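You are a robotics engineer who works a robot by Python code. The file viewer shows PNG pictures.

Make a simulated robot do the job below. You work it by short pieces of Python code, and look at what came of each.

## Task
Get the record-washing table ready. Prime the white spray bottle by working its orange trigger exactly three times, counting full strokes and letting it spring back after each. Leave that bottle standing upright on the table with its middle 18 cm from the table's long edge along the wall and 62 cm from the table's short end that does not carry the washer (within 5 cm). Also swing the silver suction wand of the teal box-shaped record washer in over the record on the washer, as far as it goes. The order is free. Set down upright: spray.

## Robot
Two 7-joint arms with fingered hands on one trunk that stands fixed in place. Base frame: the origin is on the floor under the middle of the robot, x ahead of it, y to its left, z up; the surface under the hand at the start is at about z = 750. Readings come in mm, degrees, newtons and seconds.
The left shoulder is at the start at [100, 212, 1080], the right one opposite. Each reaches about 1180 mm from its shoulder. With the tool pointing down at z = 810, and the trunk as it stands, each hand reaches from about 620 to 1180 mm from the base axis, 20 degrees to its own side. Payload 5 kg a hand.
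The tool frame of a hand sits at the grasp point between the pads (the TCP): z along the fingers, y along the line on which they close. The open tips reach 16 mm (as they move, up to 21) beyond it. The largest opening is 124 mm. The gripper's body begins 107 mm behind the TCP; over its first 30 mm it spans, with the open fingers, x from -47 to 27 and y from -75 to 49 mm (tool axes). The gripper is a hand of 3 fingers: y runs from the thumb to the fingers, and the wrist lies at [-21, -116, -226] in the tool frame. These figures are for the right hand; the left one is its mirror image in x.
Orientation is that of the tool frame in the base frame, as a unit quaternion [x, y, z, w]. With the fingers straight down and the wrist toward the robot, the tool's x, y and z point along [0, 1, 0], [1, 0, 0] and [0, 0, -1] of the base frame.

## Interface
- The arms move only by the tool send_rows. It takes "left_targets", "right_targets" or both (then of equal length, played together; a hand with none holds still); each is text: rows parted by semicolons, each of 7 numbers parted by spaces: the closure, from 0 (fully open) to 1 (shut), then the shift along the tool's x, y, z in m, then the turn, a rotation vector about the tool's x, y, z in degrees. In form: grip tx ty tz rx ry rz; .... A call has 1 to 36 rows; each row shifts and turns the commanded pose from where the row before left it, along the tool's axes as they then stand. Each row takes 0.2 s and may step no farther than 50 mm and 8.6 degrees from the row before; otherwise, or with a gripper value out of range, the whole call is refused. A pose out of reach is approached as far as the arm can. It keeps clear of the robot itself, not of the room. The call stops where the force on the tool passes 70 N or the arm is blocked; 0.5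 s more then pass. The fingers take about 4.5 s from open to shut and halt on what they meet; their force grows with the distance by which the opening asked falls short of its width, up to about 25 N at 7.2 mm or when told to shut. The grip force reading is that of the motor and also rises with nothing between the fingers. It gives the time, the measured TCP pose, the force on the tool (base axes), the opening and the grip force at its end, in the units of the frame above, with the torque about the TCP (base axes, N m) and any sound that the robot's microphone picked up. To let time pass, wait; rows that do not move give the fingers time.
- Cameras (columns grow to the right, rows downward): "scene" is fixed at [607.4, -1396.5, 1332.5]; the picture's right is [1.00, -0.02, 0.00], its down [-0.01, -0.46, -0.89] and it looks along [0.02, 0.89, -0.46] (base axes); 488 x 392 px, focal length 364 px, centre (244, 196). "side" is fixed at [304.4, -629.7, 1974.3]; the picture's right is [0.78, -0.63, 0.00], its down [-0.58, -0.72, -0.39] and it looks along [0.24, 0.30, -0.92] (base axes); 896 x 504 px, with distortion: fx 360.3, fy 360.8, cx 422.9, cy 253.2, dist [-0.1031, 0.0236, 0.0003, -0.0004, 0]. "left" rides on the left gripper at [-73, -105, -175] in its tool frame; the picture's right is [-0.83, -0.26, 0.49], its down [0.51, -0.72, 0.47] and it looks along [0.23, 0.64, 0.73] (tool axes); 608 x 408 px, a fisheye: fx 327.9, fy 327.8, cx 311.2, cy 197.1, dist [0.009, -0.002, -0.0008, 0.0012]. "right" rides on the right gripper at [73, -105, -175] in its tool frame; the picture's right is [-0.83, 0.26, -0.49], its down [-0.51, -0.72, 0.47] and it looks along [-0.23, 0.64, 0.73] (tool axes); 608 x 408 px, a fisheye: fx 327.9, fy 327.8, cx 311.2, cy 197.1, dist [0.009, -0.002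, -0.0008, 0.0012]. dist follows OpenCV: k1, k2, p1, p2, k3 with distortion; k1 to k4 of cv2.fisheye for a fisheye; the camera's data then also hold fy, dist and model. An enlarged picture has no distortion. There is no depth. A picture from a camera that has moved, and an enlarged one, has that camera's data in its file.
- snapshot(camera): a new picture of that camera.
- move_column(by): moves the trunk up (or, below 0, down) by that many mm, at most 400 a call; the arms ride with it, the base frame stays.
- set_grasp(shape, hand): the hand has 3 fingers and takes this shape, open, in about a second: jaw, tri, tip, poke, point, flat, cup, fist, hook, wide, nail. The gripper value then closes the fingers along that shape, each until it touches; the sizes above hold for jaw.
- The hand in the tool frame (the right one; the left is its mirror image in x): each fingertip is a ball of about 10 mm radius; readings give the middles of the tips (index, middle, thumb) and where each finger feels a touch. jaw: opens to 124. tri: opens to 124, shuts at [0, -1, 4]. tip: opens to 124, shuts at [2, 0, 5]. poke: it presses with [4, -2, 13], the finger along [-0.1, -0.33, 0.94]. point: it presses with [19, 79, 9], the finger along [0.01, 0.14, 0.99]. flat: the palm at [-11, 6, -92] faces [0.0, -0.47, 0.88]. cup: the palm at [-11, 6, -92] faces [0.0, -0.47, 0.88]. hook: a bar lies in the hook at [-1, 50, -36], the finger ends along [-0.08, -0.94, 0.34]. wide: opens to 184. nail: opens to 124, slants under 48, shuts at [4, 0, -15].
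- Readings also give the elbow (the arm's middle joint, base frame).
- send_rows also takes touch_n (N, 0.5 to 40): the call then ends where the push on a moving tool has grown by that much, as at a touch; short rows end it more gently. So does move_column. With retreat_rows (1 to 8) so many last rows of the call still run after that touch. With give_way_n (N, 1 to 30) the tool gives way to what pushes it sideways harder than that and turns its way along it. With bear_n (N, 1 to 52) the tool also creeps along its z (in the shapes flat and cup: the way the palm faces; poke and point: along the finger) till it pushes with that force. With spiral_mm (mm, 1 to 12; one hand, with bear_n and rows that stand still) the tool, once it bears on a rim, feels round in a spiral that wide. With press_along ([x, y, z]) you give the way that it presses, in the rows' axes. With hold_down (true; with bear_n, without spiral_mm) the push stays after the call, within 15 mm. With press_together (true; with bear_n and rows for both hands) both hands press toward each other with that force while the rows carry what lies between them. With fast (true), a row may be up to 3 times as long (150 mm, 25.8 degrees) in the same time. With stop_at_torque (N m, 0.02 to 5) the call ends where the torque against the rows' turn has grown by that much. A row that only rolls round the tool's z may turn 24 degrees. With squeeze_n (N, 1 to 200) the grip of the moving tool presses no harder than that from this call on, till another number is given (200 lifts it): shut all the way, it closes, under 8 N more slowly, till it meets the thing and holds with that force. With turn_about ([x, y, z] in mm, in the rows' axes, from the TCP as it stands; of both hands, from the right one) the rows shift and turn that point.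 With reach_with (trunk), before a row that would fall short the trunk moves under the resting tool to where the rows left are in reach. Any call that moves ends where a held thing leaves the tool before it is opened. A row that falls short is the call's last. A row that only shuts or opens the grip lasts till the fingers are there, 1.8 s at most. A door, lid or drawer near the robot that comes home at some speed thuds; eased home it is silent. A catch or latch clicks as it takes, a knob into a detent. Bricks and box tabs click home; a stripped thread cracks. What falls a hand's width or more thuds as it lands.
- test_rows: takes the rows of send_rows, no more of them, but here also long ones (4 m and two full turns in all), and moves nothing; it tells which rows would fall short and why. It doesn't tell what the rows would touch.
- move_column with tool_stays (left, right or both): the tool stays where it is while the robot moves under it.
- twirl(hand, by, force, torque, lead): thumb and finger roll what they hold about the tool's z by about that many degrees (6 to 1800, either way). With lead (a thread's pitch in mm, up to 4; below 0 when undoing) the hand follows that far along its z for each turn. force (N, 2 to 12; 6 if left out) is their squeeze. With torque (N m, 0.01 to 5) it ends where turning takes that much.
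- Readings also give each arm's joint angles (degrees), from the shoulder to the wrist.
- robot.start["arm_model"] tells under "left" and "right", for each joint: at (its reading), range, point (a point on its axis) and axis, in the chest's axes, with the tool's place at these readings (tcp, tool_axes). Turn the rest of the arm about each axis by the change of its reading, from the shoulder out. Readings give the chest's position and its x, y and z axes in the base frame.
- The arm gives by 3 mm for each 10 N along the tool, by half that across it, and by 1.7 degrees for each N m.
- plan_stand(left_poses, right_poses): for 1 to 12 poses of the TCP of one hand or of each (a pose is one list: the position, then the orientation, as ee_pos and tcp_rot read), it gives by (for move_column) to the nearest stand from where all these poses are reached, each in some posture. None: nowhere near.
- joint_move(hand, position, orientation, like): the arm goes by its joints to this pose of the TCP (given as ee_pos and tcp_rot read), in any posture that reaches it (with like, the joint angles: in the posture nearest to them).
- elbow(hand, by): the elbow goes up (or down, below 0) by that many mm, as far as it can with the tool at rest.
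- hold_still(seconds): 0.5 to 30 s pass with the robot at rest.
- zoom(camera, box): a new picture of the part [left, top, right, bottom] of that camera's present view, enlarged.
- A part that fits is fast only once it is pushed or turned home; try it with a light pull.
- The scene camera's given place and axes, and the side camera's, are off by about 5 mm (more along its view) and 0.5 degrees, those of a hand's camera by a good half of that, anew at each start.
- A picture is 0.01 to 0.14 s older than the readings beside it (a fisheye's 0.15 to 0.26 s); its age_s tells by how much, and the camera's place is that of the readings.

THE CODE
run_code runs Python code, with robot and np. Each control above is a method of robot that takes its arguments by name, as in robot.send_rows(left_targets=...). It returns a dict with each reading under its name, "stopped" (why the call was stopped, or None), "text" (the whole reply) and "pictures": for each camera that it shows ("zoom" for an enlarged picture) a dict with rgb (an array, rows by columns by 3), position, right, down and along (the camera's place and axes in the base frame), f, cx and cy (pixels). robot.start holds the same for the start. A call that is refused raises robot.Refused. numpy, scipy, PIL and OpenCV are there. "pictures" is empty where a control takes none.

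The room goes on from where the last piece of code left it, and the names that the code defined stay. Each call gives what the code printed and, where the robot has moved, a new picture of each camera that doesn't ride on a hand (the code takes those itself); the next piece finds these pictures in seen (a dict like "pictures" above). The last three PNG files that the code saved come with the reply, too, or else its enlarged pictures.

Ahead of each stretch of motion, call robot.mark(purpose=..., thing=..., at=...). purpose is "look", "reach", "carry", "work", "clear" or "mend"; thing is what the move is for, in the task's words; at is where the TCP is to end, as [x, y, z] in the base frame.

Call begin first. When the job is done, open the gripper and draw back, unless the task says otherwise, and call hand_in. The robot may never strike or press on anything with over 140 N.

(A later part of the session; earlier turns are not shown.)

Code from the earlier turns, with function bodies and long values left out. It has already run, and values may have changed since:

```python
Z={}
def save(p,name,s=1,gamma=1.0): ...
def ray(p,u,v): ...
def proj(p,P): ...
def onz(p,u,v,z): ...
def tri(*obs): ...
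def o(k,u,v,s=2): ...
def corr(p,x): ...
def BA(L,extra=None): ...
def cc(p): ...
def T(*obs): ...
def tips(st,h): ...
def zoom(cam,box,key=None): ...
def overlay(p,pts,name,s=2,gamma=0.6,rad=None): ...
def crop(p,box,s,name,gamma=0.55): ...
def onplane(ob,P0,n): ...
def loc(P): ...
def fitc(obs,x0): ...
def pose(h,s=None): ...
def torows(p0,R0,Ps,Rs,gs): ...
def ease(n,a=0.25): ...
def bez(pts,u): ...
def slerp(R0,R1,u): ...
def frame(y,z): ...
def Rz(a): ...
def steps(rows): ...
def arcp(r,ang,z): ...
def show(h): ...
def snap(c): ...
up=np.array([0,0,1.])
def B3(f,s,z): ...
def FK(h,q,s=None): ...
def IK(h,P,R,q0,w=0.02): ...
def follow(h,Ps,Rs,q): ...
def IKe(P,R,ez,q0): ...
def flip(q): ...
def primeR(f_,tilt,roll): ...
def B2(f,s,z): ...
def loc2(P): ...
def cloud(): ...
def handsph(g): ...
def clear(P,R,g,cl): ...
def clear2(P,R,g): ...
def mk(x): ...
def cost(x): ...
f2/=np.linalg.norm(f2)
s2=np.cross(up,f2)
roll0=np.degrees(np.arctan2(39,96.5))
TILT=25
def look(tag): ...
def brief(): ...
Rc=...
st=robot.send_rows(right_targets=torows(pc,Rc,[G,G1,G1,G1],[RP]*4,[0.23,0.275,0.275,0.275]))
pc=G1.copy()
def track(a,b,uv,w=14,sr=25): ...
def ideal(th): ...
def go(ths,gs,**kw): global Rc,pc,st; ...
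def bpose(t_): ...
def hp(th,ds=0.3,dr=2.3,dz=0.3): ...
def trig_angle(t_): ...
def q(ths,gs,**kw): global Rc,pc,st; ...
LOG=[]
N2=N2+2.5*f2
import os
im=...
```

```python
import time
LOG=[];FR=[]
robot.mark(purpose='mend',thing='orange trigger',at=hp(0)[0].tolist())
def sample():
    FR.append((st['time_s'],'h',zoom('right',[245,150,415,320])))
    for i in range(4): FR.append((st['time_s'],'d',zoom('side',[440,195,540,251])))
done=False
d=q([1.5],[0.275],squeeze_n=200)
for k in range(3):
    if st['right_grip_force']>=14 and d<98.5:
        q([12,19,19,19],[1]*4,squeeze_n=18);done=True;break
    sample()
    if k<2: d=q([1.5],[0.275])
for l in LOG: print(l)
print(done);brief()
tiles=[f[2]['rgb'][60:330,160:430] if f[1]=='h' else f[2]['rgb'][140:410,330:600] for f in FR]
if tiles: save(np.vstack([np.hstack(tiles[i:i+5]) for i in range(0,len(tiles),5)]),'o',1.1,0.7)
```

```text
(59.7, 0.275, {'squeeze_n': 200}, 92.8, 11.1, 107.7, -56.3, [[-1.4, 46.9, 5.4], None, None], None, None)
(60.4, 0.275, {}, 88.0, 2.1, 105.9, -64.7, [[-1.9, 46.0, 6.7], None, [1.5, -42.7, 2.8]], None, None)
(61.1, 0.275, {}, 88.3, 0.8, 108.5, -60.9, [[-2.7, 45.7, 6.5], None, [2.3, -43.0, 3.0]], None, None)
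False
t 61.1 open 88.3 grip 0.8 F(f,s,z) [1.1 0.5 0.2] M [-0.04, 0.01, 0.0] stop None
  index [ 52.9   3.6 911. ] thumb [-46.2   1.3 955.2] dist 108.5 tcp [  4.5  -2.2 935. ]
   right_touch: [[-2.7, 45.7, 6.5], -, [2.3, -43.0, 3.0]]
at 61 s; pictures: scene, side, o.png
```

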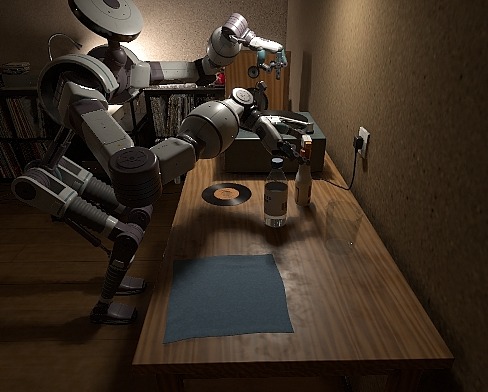

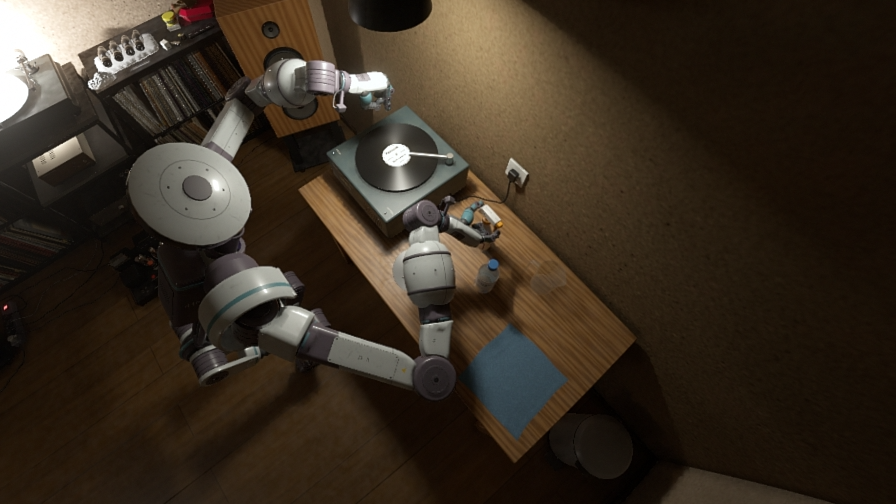

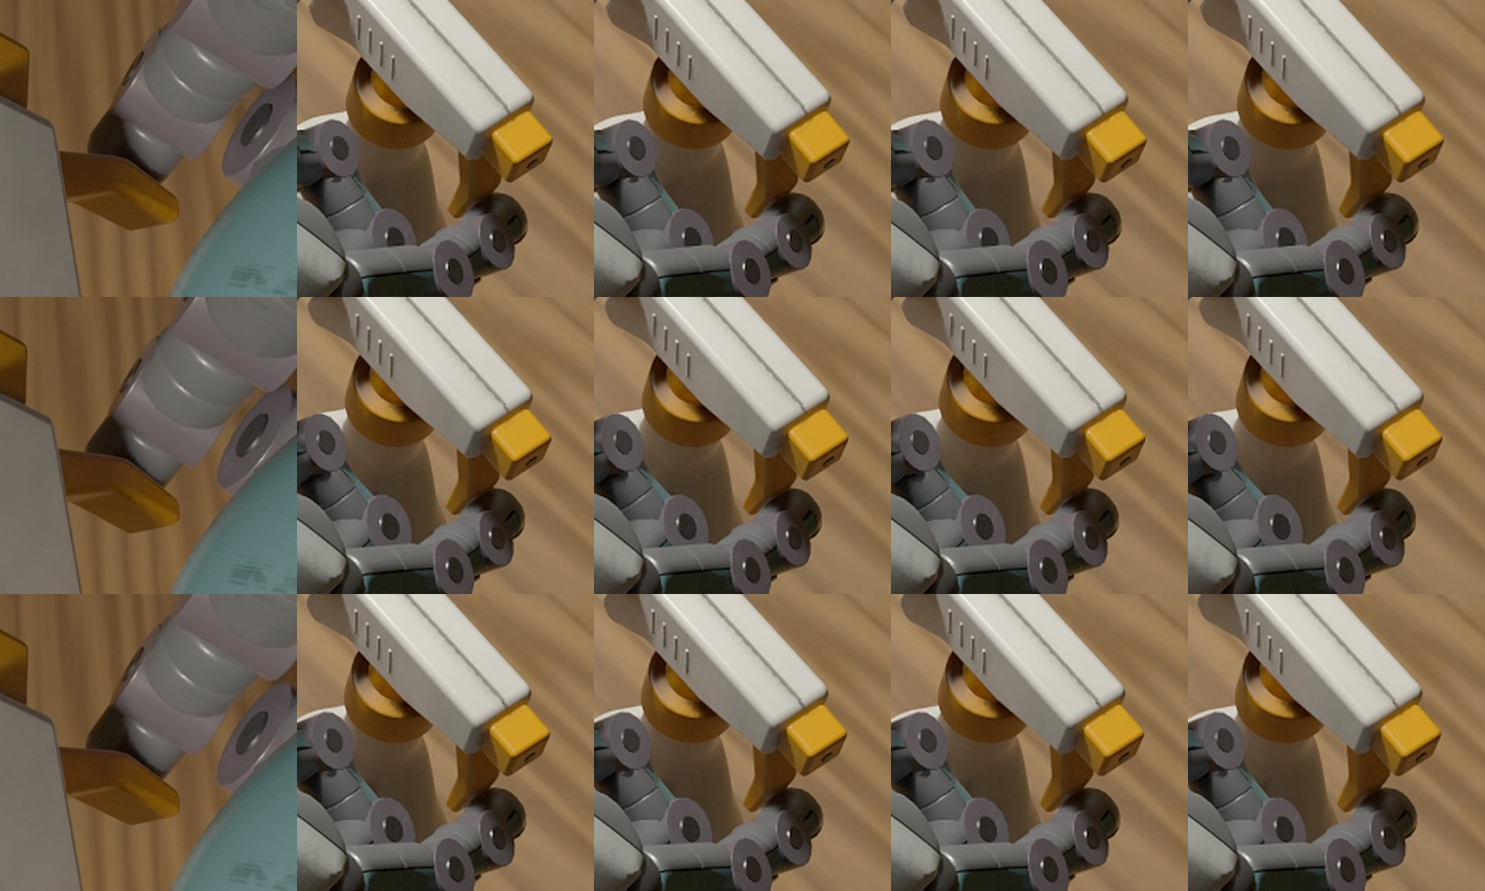

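```python
LOG=[]
robot.mark(purpose='mend',thing='orange trigger',at=hp(0)[0].tolist())
look('14');lb=bpose('14');N2=N2+lb[0]*f2+lb[1]*s2
RP=primeR(f2,TILT,roll0);G0=(B2(-42,0.5,953.5)+B2(54.5,0.5,914.5))/2-RP.apply([0.3,0,3]);Gb=G0-RP.apply([0,0,6])
q([0],[0.0])
def rd(r):
    ft=np.array(r['right_fingertips']);return (r['time_s'],r['right_opening'],r['right_grip_force'],round(float(np.linalg.norm(ft[0]-ft[2])),1),float(ft[1,2]),r.get('heard'))
print(LOG[-1])
for i in range(2):
    r=robot.send_rows(left_targets='0 0 0 0 0 0 0');print('left still row',rd(r))
r=robot.hold_still(seconds=0.5);print('hold',rd(r))
q([((pc+Gb)/2,slerp(Rc,RP,0.5)),(Gb,RP)],[0,0]);print(LOG[-1]);brief()
```

```text
base shift [-0.  -0.3] 0.98 front [-1.4 -1.   0.7] rear [-1.3 -1.4  0.2]
(61.8, 0.0, {}, 109.0, 0.0, 139.0, -56.3, None, None, None)
left still row (62.1, 110.9, 0.0, 142.4, -56.3, None)
left still row (62.4, 111.2, 0.0, 142.4, -56.3, None)
hold (62.9, 111.2, 0.1, 142.4, -56.3, None)
(63.8, 0, {}, 111.2, 0.1, 142.4, -56.3, None, None, None)
t 63.8 open 111.2 grip 0.1 F(f,s,z) [ 0.3 -0.1 -0.8] M [0.0, 0.02, 0.0] stop None
  index [ 73.  -4. 908.] thumb [-58.7  -6.5 962.1] dist 142.4 tcp [  8.3  -7.3 935.7]
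at 64 s; pictures: scene, side, r.png, p.png, o.png
```

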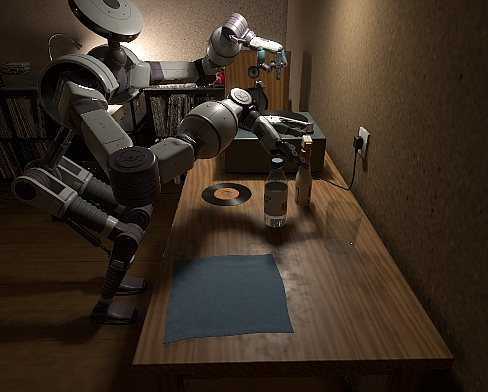

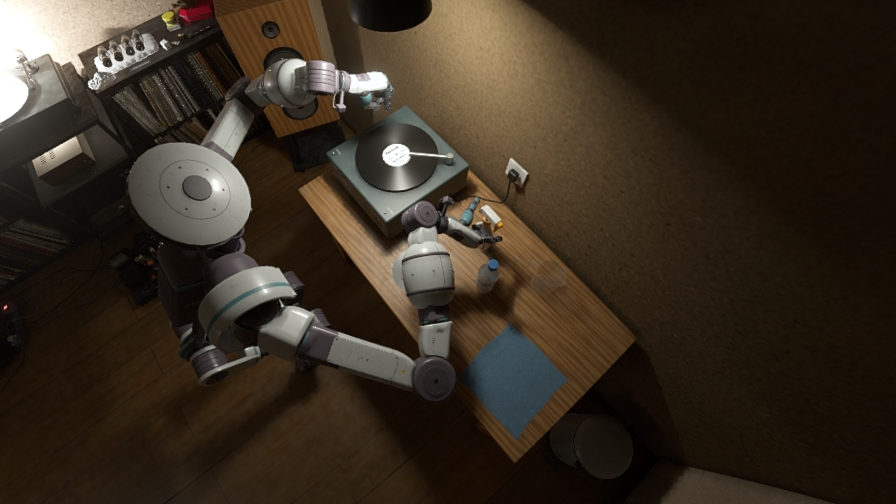

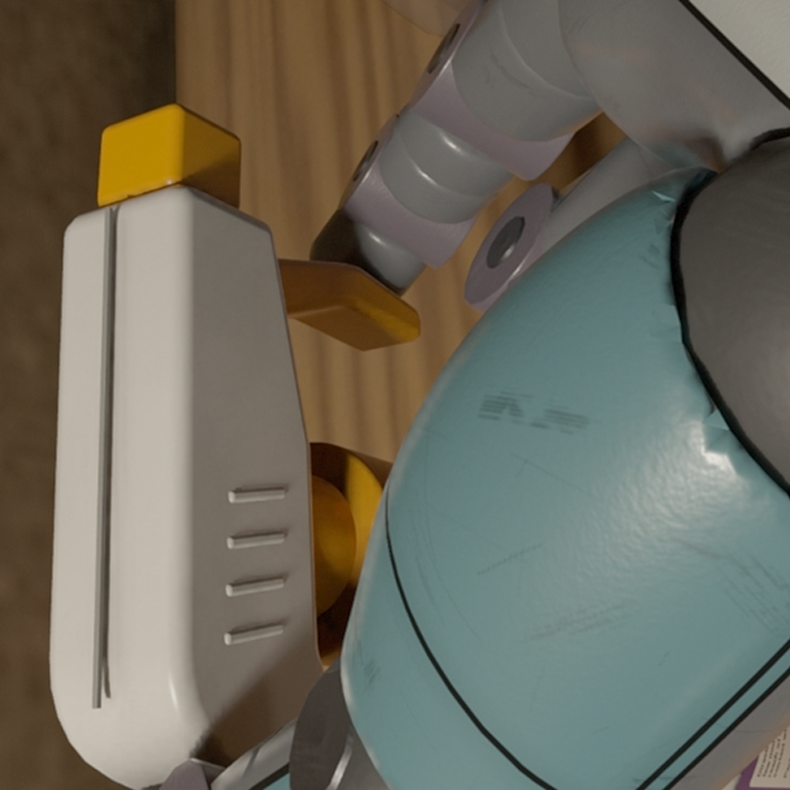

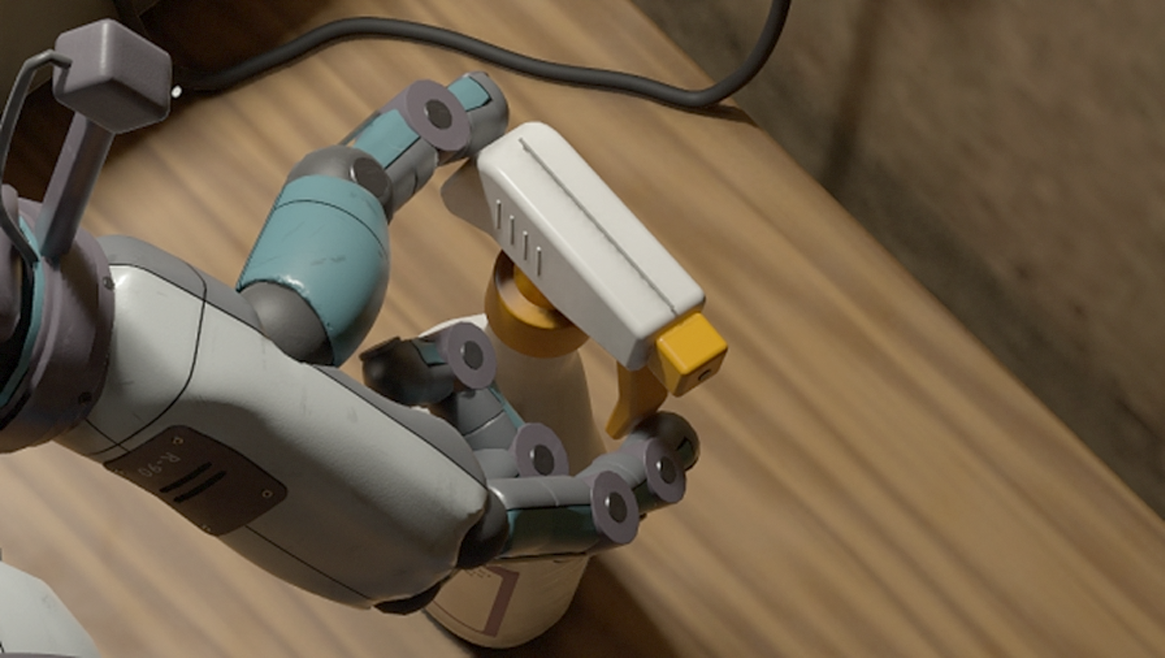

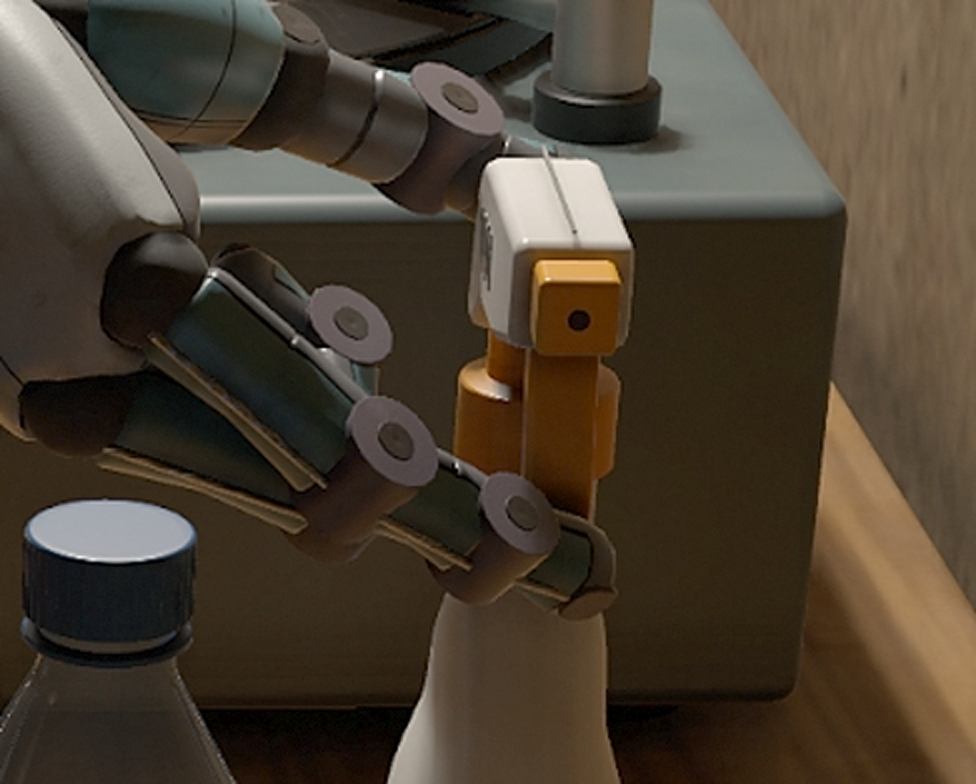

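```python
LOG=[];FR=[];RD=[]
robot.mark(purpose='mend',thing='orange trigger',at=G0.tolist())
n=8;u=ease(n,0.35)
d=q([(Gb+(G0-Gb)*k,RP) for k in u],list(np.linspace(0,0.23,n+1)[1:]));RD.append(('ramp',rd(st)))
def tick():
    global st
    st=robot.send_rows(left_targets='0 0 0 0 0 0 0');RD.append(('tick',rd(st)));return RD[-1][1][3]
def sample():
    FR.append((st['time_s'],'h',zoom('right',[245,150,415,320])))
    for i in range(2): FR.append((st['time_s'],'d',zoom('side',[440,195,540,251])))
d=tick()
G1=G0+(-0.7*f2-2.3*s2+2.2*up)-RP.apply([0,1,0])
if d<102:
    sample();tick();sample();tick();sample()
else:
    d=q([(G1,RP)],[0.275]);RD.append(('step',rd(st)))
    sample();tick();sample();tick();sample()
for l in RD: print(l)
brief();print([f[2]['age_s'] for f in FR])
tiles=[f[2]['rgb'][60:360,130:430] if f[1]=='h' else f[2]['rgb'][110:410,300:600] for f in FR]
save(np.vstack([np.hstack(tiles[i:i+3]) for i in range(0,len(tiles),3)]),'o',1.3,0.7)
```

```text
('ramp', (67.1, 95.1, 0.1, 111.3, -56.3, None))
('tick', (67.4, 97.4, 0.0, 115.6, -56.3, None))
('step', (68.2, 88.4, 5.5, 106.6, -59.0, None))
('tick', (68.9, 86.6, 1.0, 107.2, -64.5, None))
('tick', (69.3, 87.4, 0.6, 107.9, -61.2, None))
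t 69.3 open 87.4 grip 0.6 F(f,s,z) [ 0.9 -0.  -0.1] M [-0.02, 0.02, 0.01] stop None
  index [ 53.8   2.4 915.1] thumb [-46.1   0.8 955.8] dist 107.9 tcp [  5.6  -2.4 937.4]
   right_touch: [[-2.0, 44.7, 6.4], -, -]
[0.244, 0.08, 0.08, 0.244, 0.046, 0.046, 0.244, 0.113, 0.113]
at 69 s; pictures: scene, side, o.png
```

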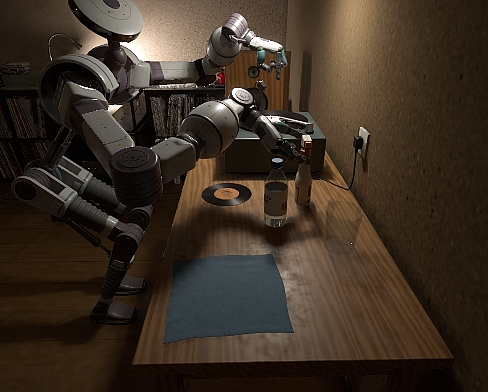

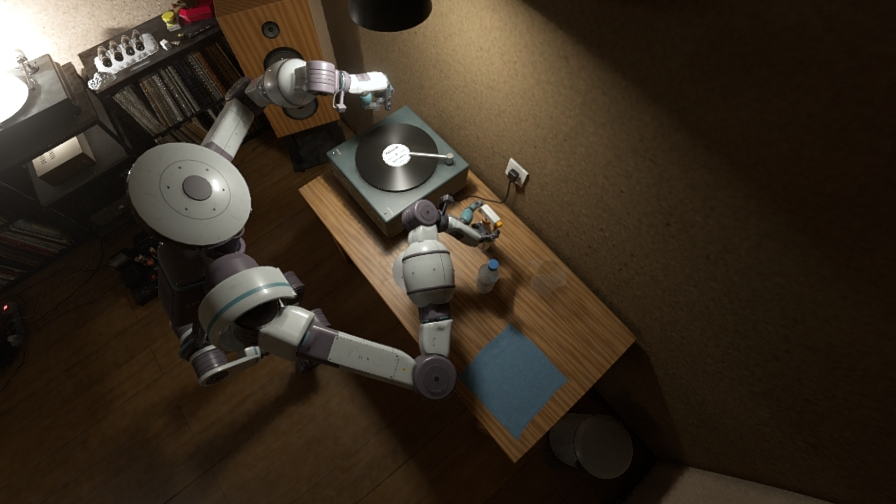

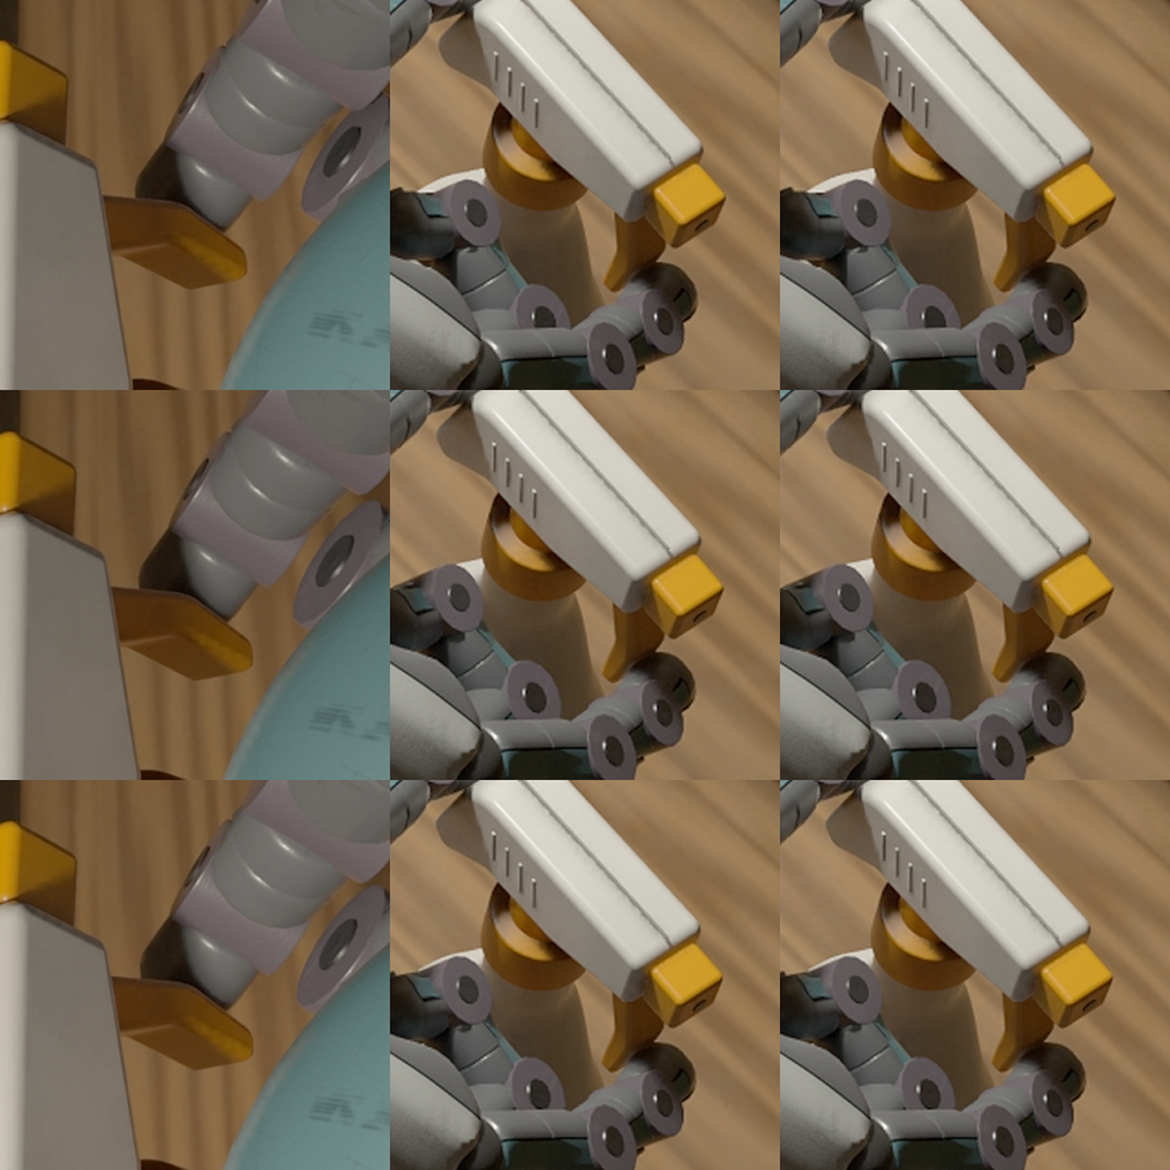

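```python
LOG=[];FR=[];RD=[]
Rp0=primeR(f2,22,22.7);Gp0=B2(5.7,0.5,934)-Rp0.apply([2,0,4])-Rp0.apply([0,4,28])+[0,0,6]
robot.mark(purpose='mend',thing='orange trigger',at=Gp0.tolist())
pa,Ra_=pc.copy(),Rc
uu=np.r_[0,0.0,ease(5,0.35)]
q([(pa+(Gp0-pa)*k,slerp(Ra_,Rp0,k)) for k in uu],[0.18,0.13,0.09,0.04,0,0,0])
st=robot.set_grasp(shape='tip',hand='right');RD.append(('shape',rd(st)))
look('15');bpose('15');print(trig_angle('15'));brief();print(RD)
```

```text
base shift [-0.  0.] 0.98 front [ 0.1  0.  -0. ] rear [ 0.2 -0.4  0.3]
(15.1, 10.2, 173)
t 72.4 open 122.1 grip 0.1 F(f,s,z) [-0.   0.4 -0.2] M [0.0, 0.0, 0.02] stop None
  index [ 70.7 -25.8 922.5] thumb [-61.1 -27.8 977.6] dist 142.9 tcp [  5.3 -29.3 950.4]
[('shape', (72.4, 122.1, 0.1, 142.9, -57.0, None))]
at 72 s; pictures: scene, side, r.png, p.png, o.png
```

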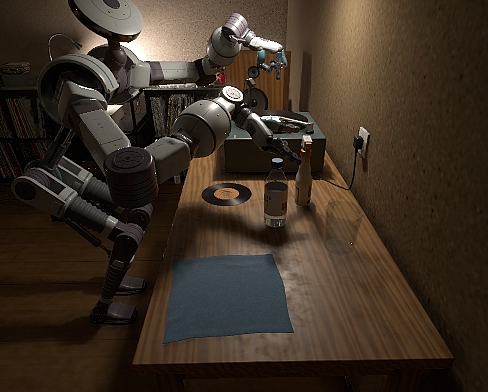

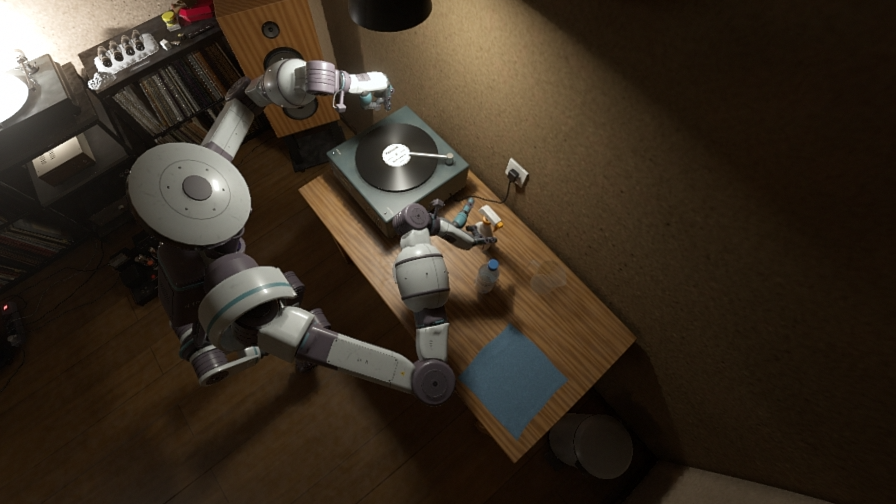

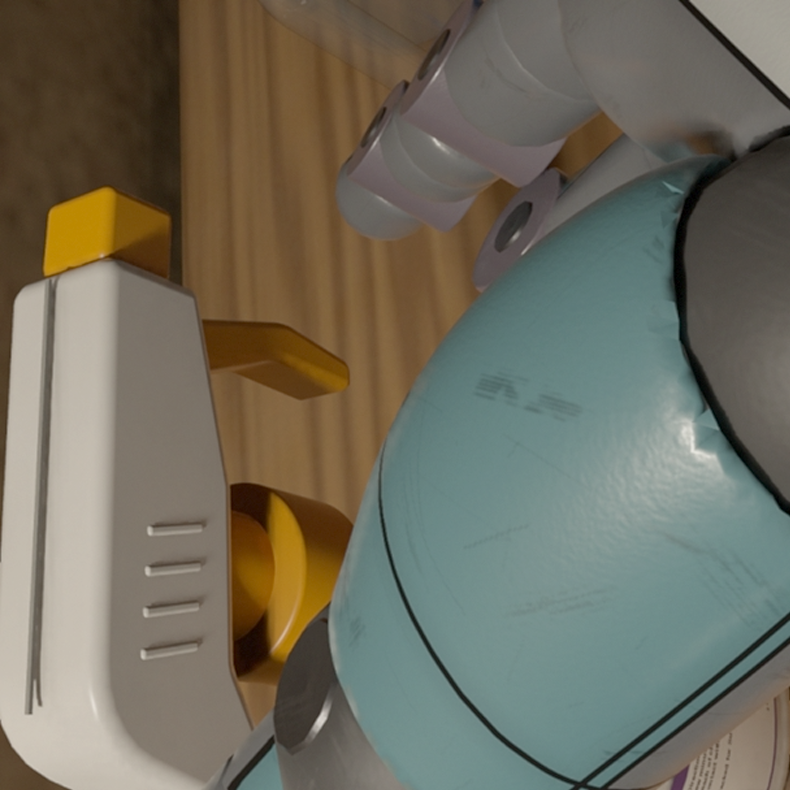

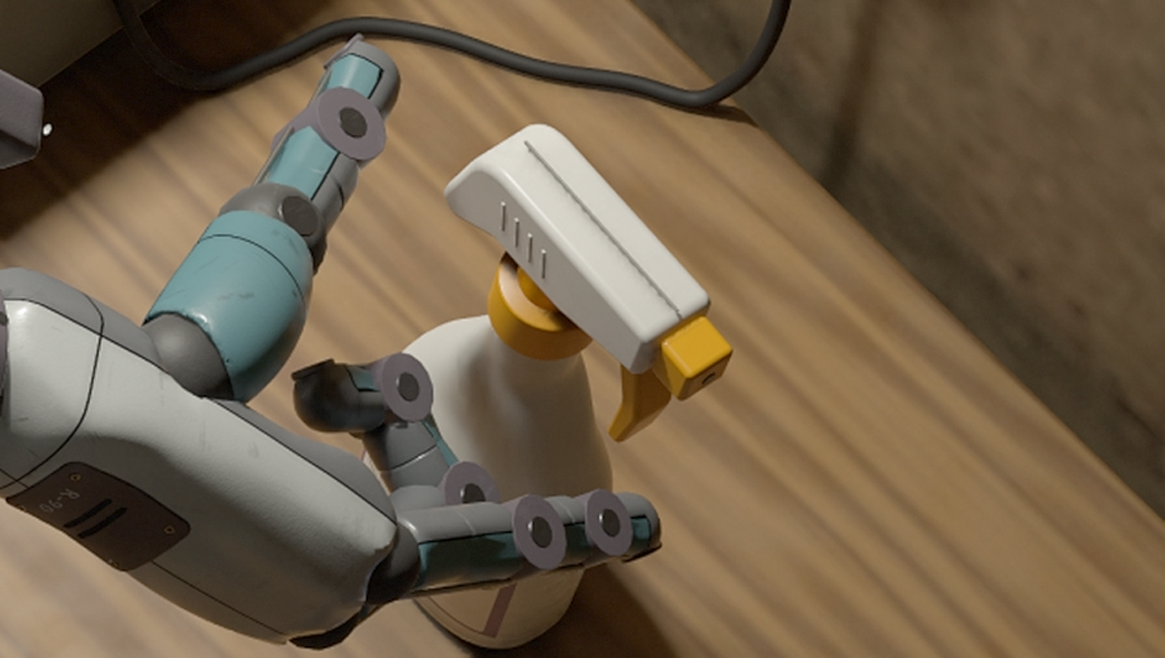

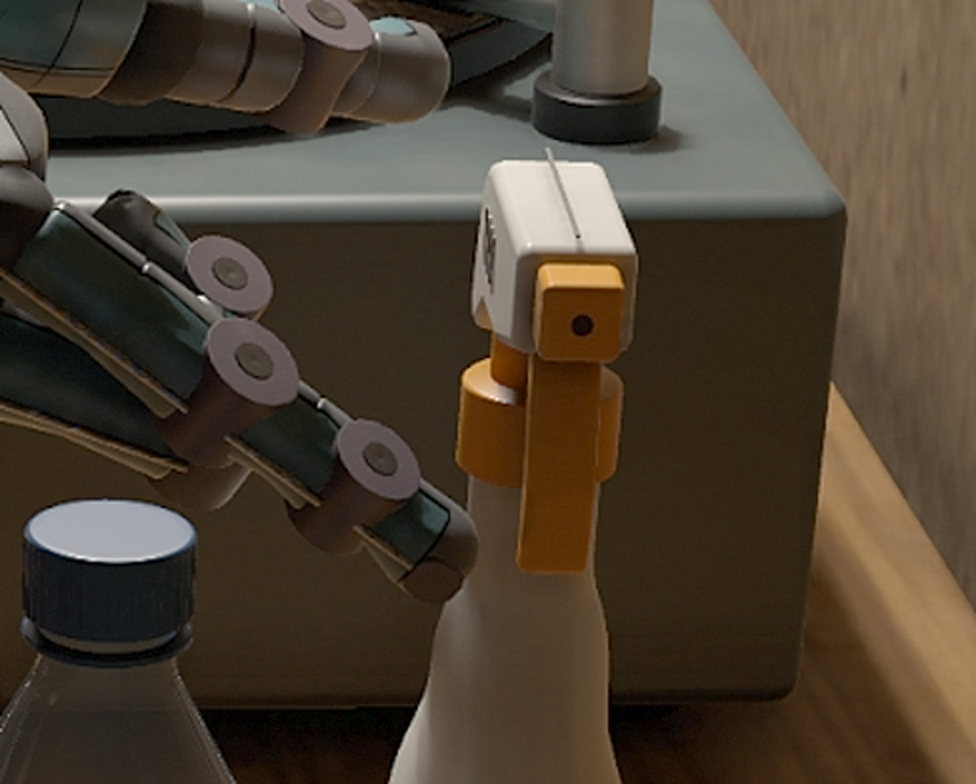

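```python
RD=[];FR=[]
robot.mark(purpose='mend',thing='orange trigger',at=G0.tolist())
q([(pc,Rc)],[0.2]);RD.append(('part shut',rd(st)))
q([(pc,Rc)],[0.0]);RD.append(('open',rd(st)))
if abs(st['right_opening']-111)<2.5:
    time.sleep(1.5)
    n=8;u=ease(n,0.35)
    q([(Gp0+(G0-Gp0)*k,slerp(Rp0,RP,k)) for k in u],list(np.linspace(0,0.23,n+1)[1:]));RD.append(('ramp',rd(st)))
    if st['right_grip_force']>5:
        Ga=G0+(-0.7*f2-2.3*s2+2.2*up)
        q([(Ga,RP),(G1,RP)],[0.23,0.275]);RD.append(('step',rd(st)))
        sample();tick();sample();tick();sample()
for l in RD: print(l)
brief()
tiles=[f[2]['rgb'][60:360,130:430] if f[1]=='h' else f[2]['rgb'][110:410,300:600] for f in FR]
if tiles: save(np.vstack([np.hstack(tiles[i:i+3]) for i in range(0,len(tiles),3)]),'o',1.3,0.7)
```

```text
('part shut', (74.3, 97.3, 0.1, 118.4, -57.0, None))
('open', (75.5, 111.7, 0.0, 142.4, -57.0, None))
('ramp', (79.1, 98.2, 0.0, 108.7, -57.3, None))
t 79.1 open 98.2 grip 0.0 F(f,s,z) [ 0.4  0.4 -0.2] M [0.01, -0.02, -0.04] stop None
  index [ 55.3   4.1 912.5] thumb [-45.2   3.5 954. ] dist 108.7 tcp [  6.6  -1.4 934.7]
at 79 s; pictures: scene, side
```

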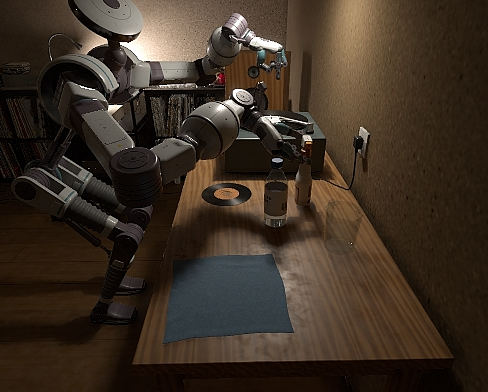

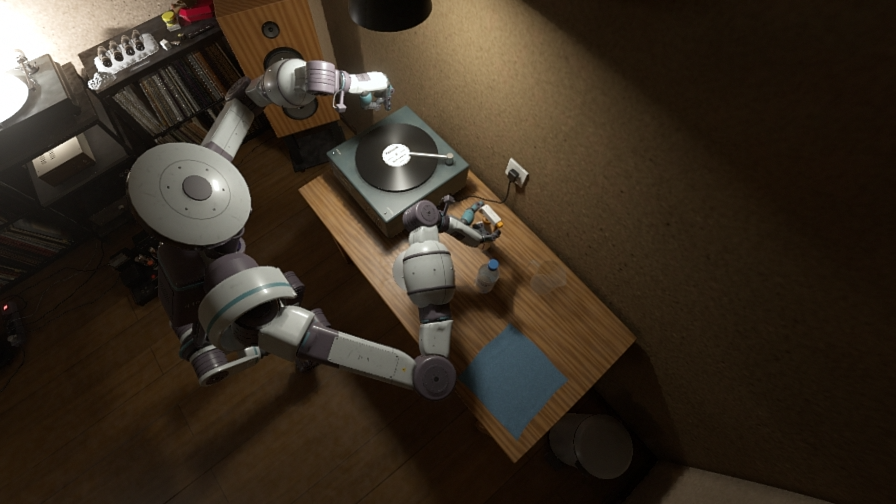

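```python
RD=[];FR=[]
robot.mark(purpose='mend',thing='orange trigger',at=G1.tolist())
pre=zoom('side',[440,195,540,251])
Ga=G0+(-0.7*f2-2.3*s2+2.2*up)
q([(Ga,RP),(G1,RP)],[0.23,0.275]);RD.append(('step',rd(st)))
sample();tick();sample();tick();sample()
for l in RD: print(l)
brief()
tiles=[f[2]['rgb'][60:360,130:430] if f[1]=='h' else f[2]['rgb'][110:410,300:600] for f in FR]
save(np.vstack([np.hstack(tiles[i:i+3]) for i in range(0,len(tiles),3)]),'o',1.3,0.7);save(pre,'p',1.3,0.7)
```

```text
('step', (80.1, 85.7, 0.1, 105.8, -58.6, None))
('tick', (80.5, 90.5, 0.1, 111.6, -56.2, None))
('tick', (81.2, 94.7, 0.1, 111.6, -56.2, None))
t 81.2 open 94.7 grip 0.1 F(f,s,z) [ 0.2 -0.5  0.3] M [-0.02, 0.0, 0.01] stop None
  index [ 55.4   0.8 914.1] thumb [-47.4  -0.7 957.4] dist 111.6 tcp [  5.   -4.4 937. ]
   right_touch: [[-1.7, 47.6, 6.9], -, -]
at 81 s; pictures: scene, side, o.png, p.png
```

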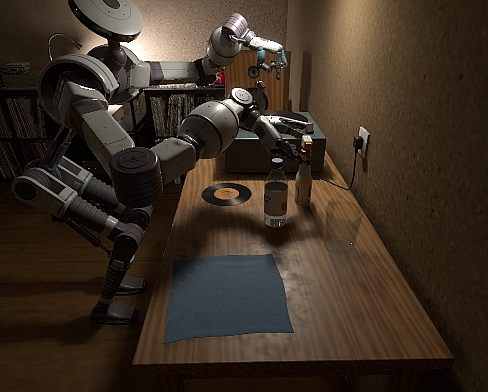

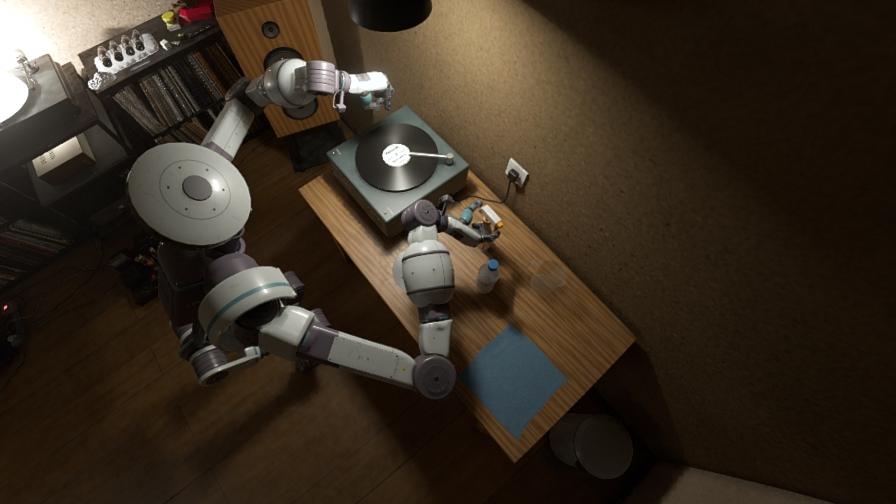

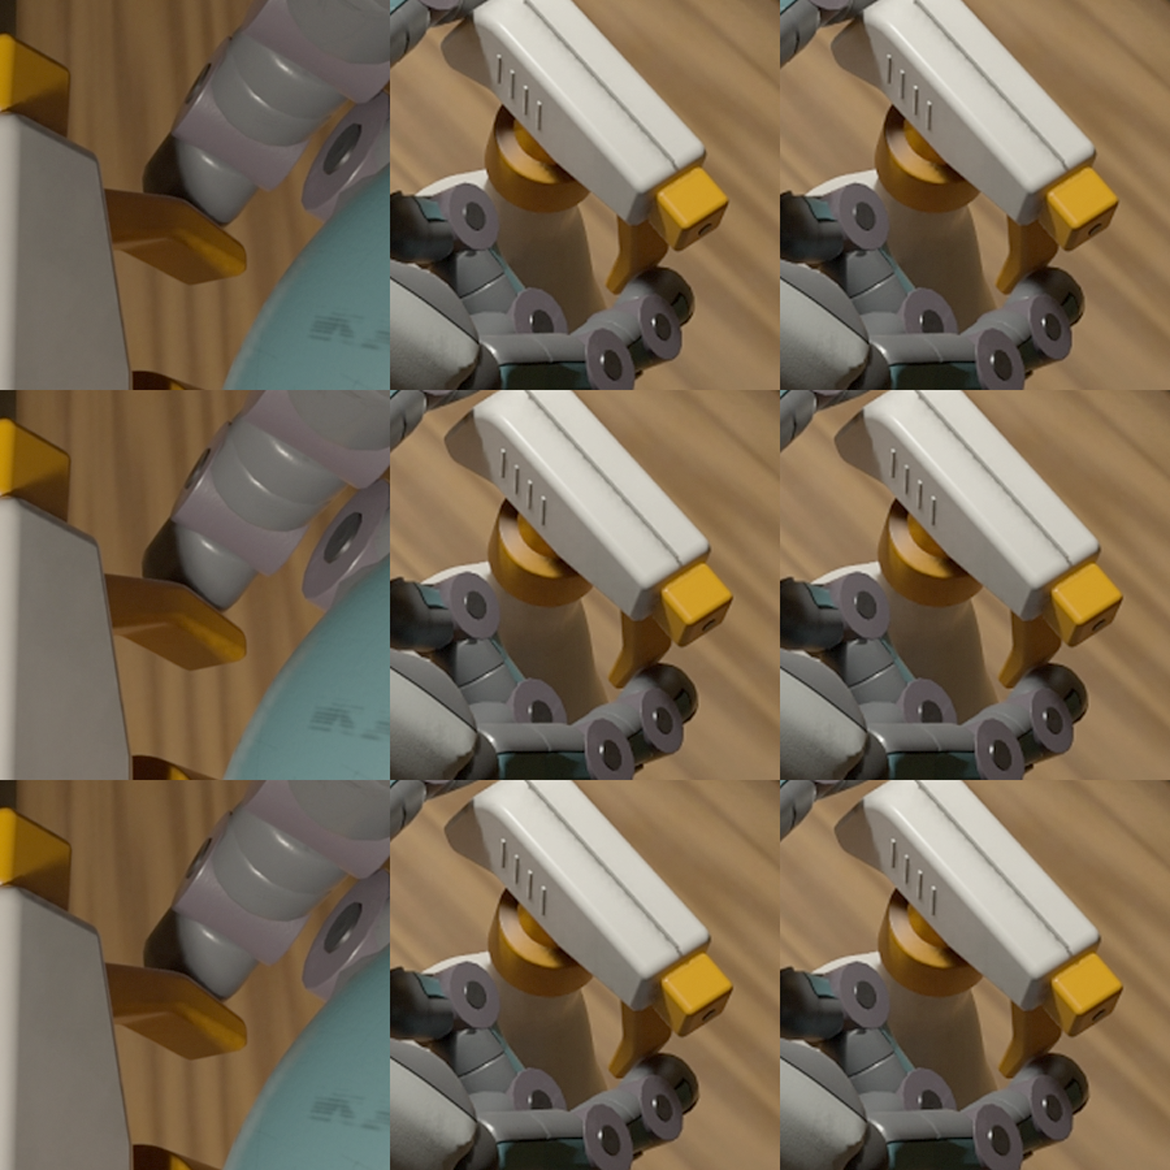

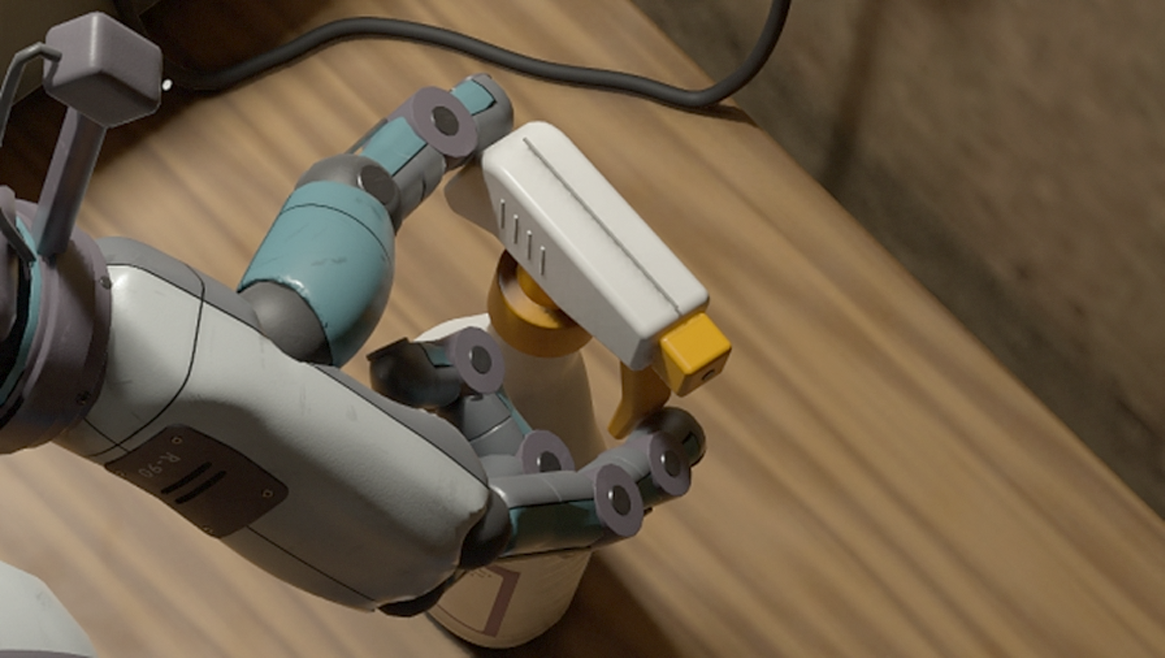

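```python
look('16');lb=bpose('16');N2=N2+lb[0]*f2+lb[1]*s2
LOG=[]
def quick(tag):
    zoom('side',[440,195,540,251],'d'+tag);zoom('scene',[270,125,335,177],'s'+tag)
    return round(10.1-trig_angle(tag)[1],1)
robot.mark(purpose='work',thing='orange trigger',at=hp(19)[0].tolist())
for i,(F,th,nr) in enumerate([(4,0,4),(8,5,4),(9,7,2),(10,9,2),(11,11,2),(12,12.5,2)]):
    q([th]*nr,[1]*nr,squeeze_n=F)
    print(F,'angle',quick('r%d'%i),rd(st),st['stopped'])
    if st.get('heard') or st['stopped']: break
if not st['stopped']:
    q([15,18,18.5,18.5,18.5],[1]*5,squeeze_n=18);print(18,'angle',quick('rz'),rd(st))
brief();look('17');bpose('17')
```

```text
base shift [0.2 0.3] 0.98 front [-0.2  0.4 -0.2] rear [-0.  -0.  -0.3]
4 angle 0.2 (82.5, 87.0, 3.9, 106.9, -62.6, None) None
8 angle 3.8 (83.4, 86.1, 8.4, 103.3, -71.3, None) None
9 angle 6.0 (84.0, 83.1, 9.0, 99.9, -71.3, None) None
10 angle 8.7 (84.9, 80.3, 10.1, 98.7, -71.3, None) None
11 angle 11.8 (85.6, 77.6, 10.7, 95.8, -71.3, 'click') None
18 angle 19.7 (86.7, 71.5, 17.7, 91.2, -71.3, None)
t 86.7 open 71.5 grip 17.7 F(f,s,z) [-0.5  0.4  0.2] M [0.02, 0.01, -0.01] stop None
  index [ 39.3   2.6 909.2] thumb [-41.1   0.4 952.2] dist 91.2 tcp [ -2.6  -2.2 933.3]
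   right_touch: [[0.3, 42.5, 5.4], -, [2.9, -34.9, 3.4]]
base shift [ 0.4 -0.3] 0.98 front [ 0.9 -1.6 -0.1] rear [ 1.  -2.   0.2]
at 87 s; pictures: scene, side, r.png, p.png, o.png
```

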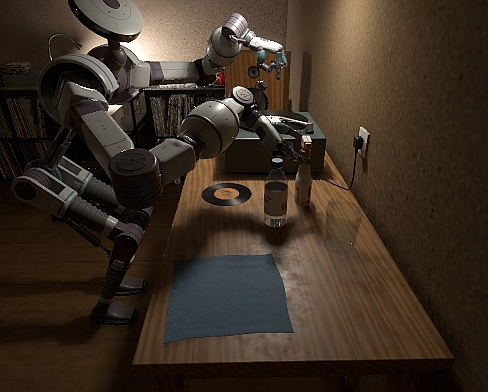

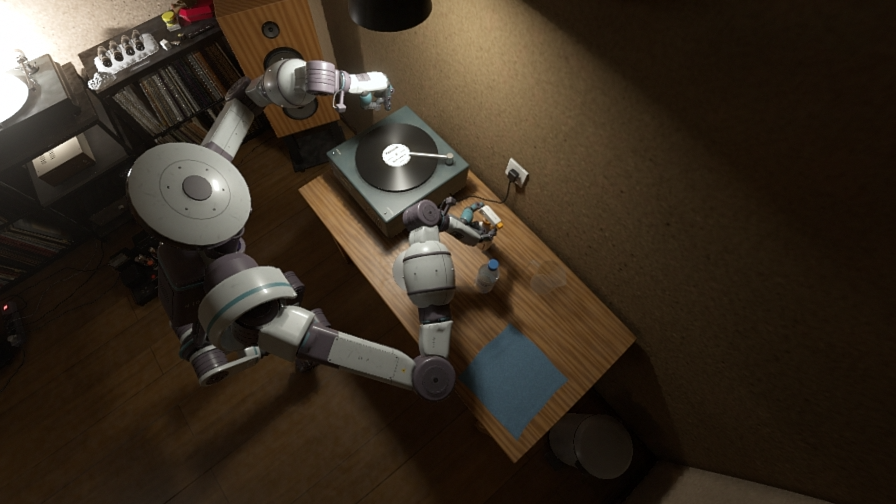

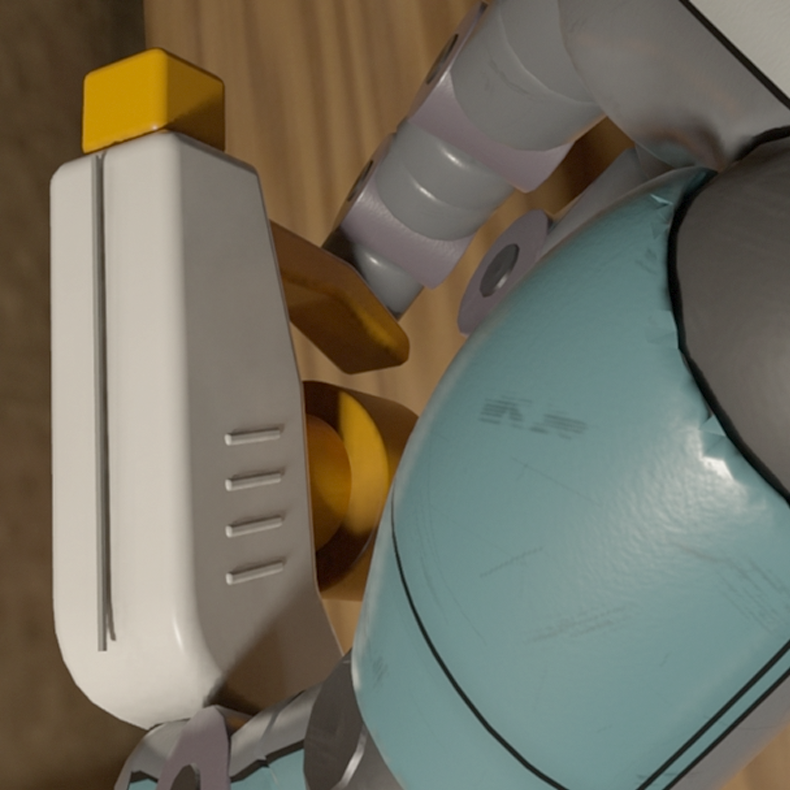

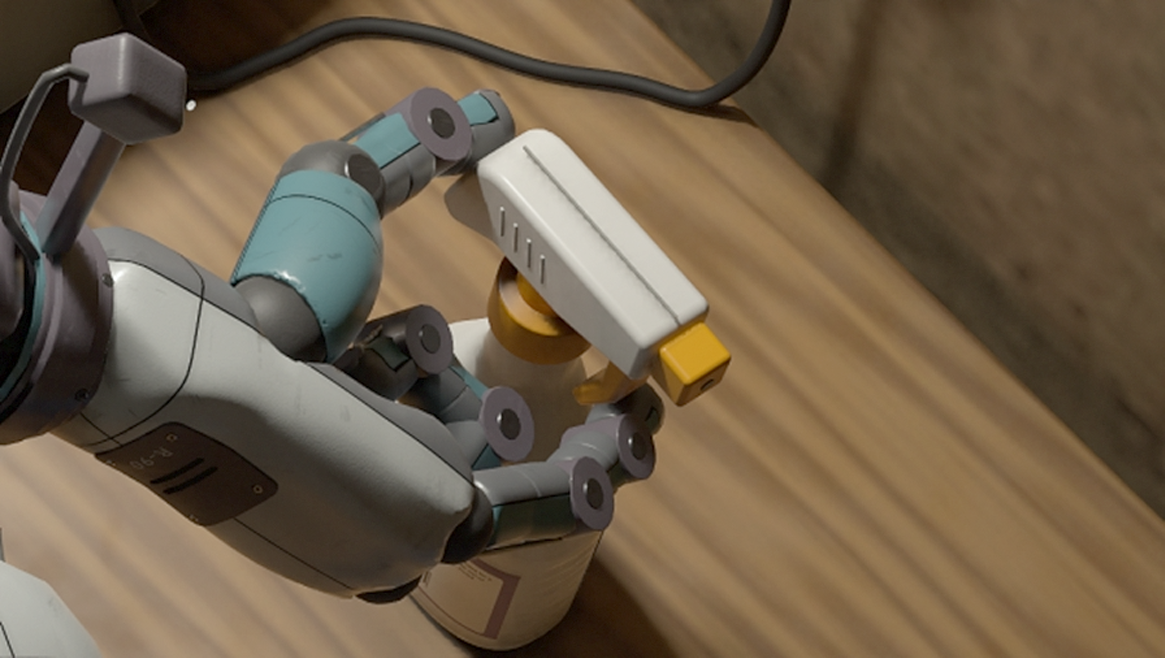

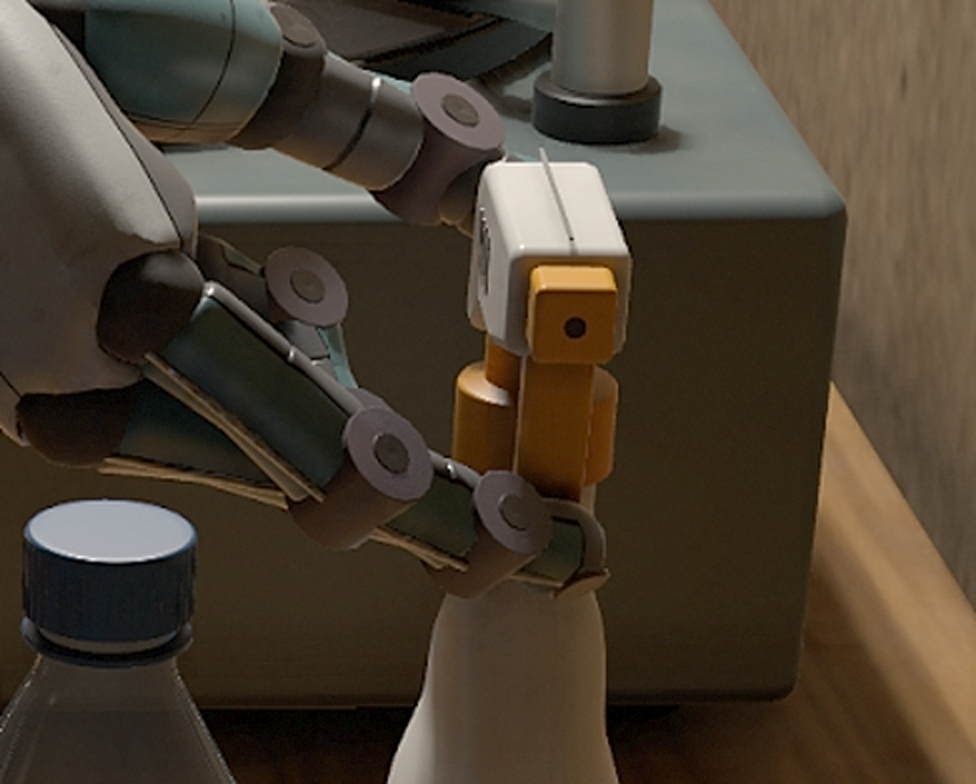

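```python
robot.mark(purpose='clear',thing='orange trigger',at=hp(0)[0].tolist())
q([17,13,8,3,0,0],[0.12]*6,squeeze_n=3);print(rd(st))
brief();look('18');bpose('18');print(10.1-trig_angle('18')[1])
```

```text
(88.4, 109.0, 0.2, 129.0, -56.7, None)
t 88.4 open 109.0 grip 0.2 F(f,s,z) [-0.4 -0.1  0.6] M [0.01, 0.02, 0.01] stop None
  index [ 61.7   2.3 908.4] thumb [-56.   -0.8 961.2] dist 129.0 tcp [  4.2  -2.6 935.4]
base shift [-0.8 -0.4] 0.99 front [-1.  -0.6  0.1] rear [-2.9  4.6 -2.4]
1.299999999999999
at 88 s; pictures: scene, side, r.png, p.png, o.png
```

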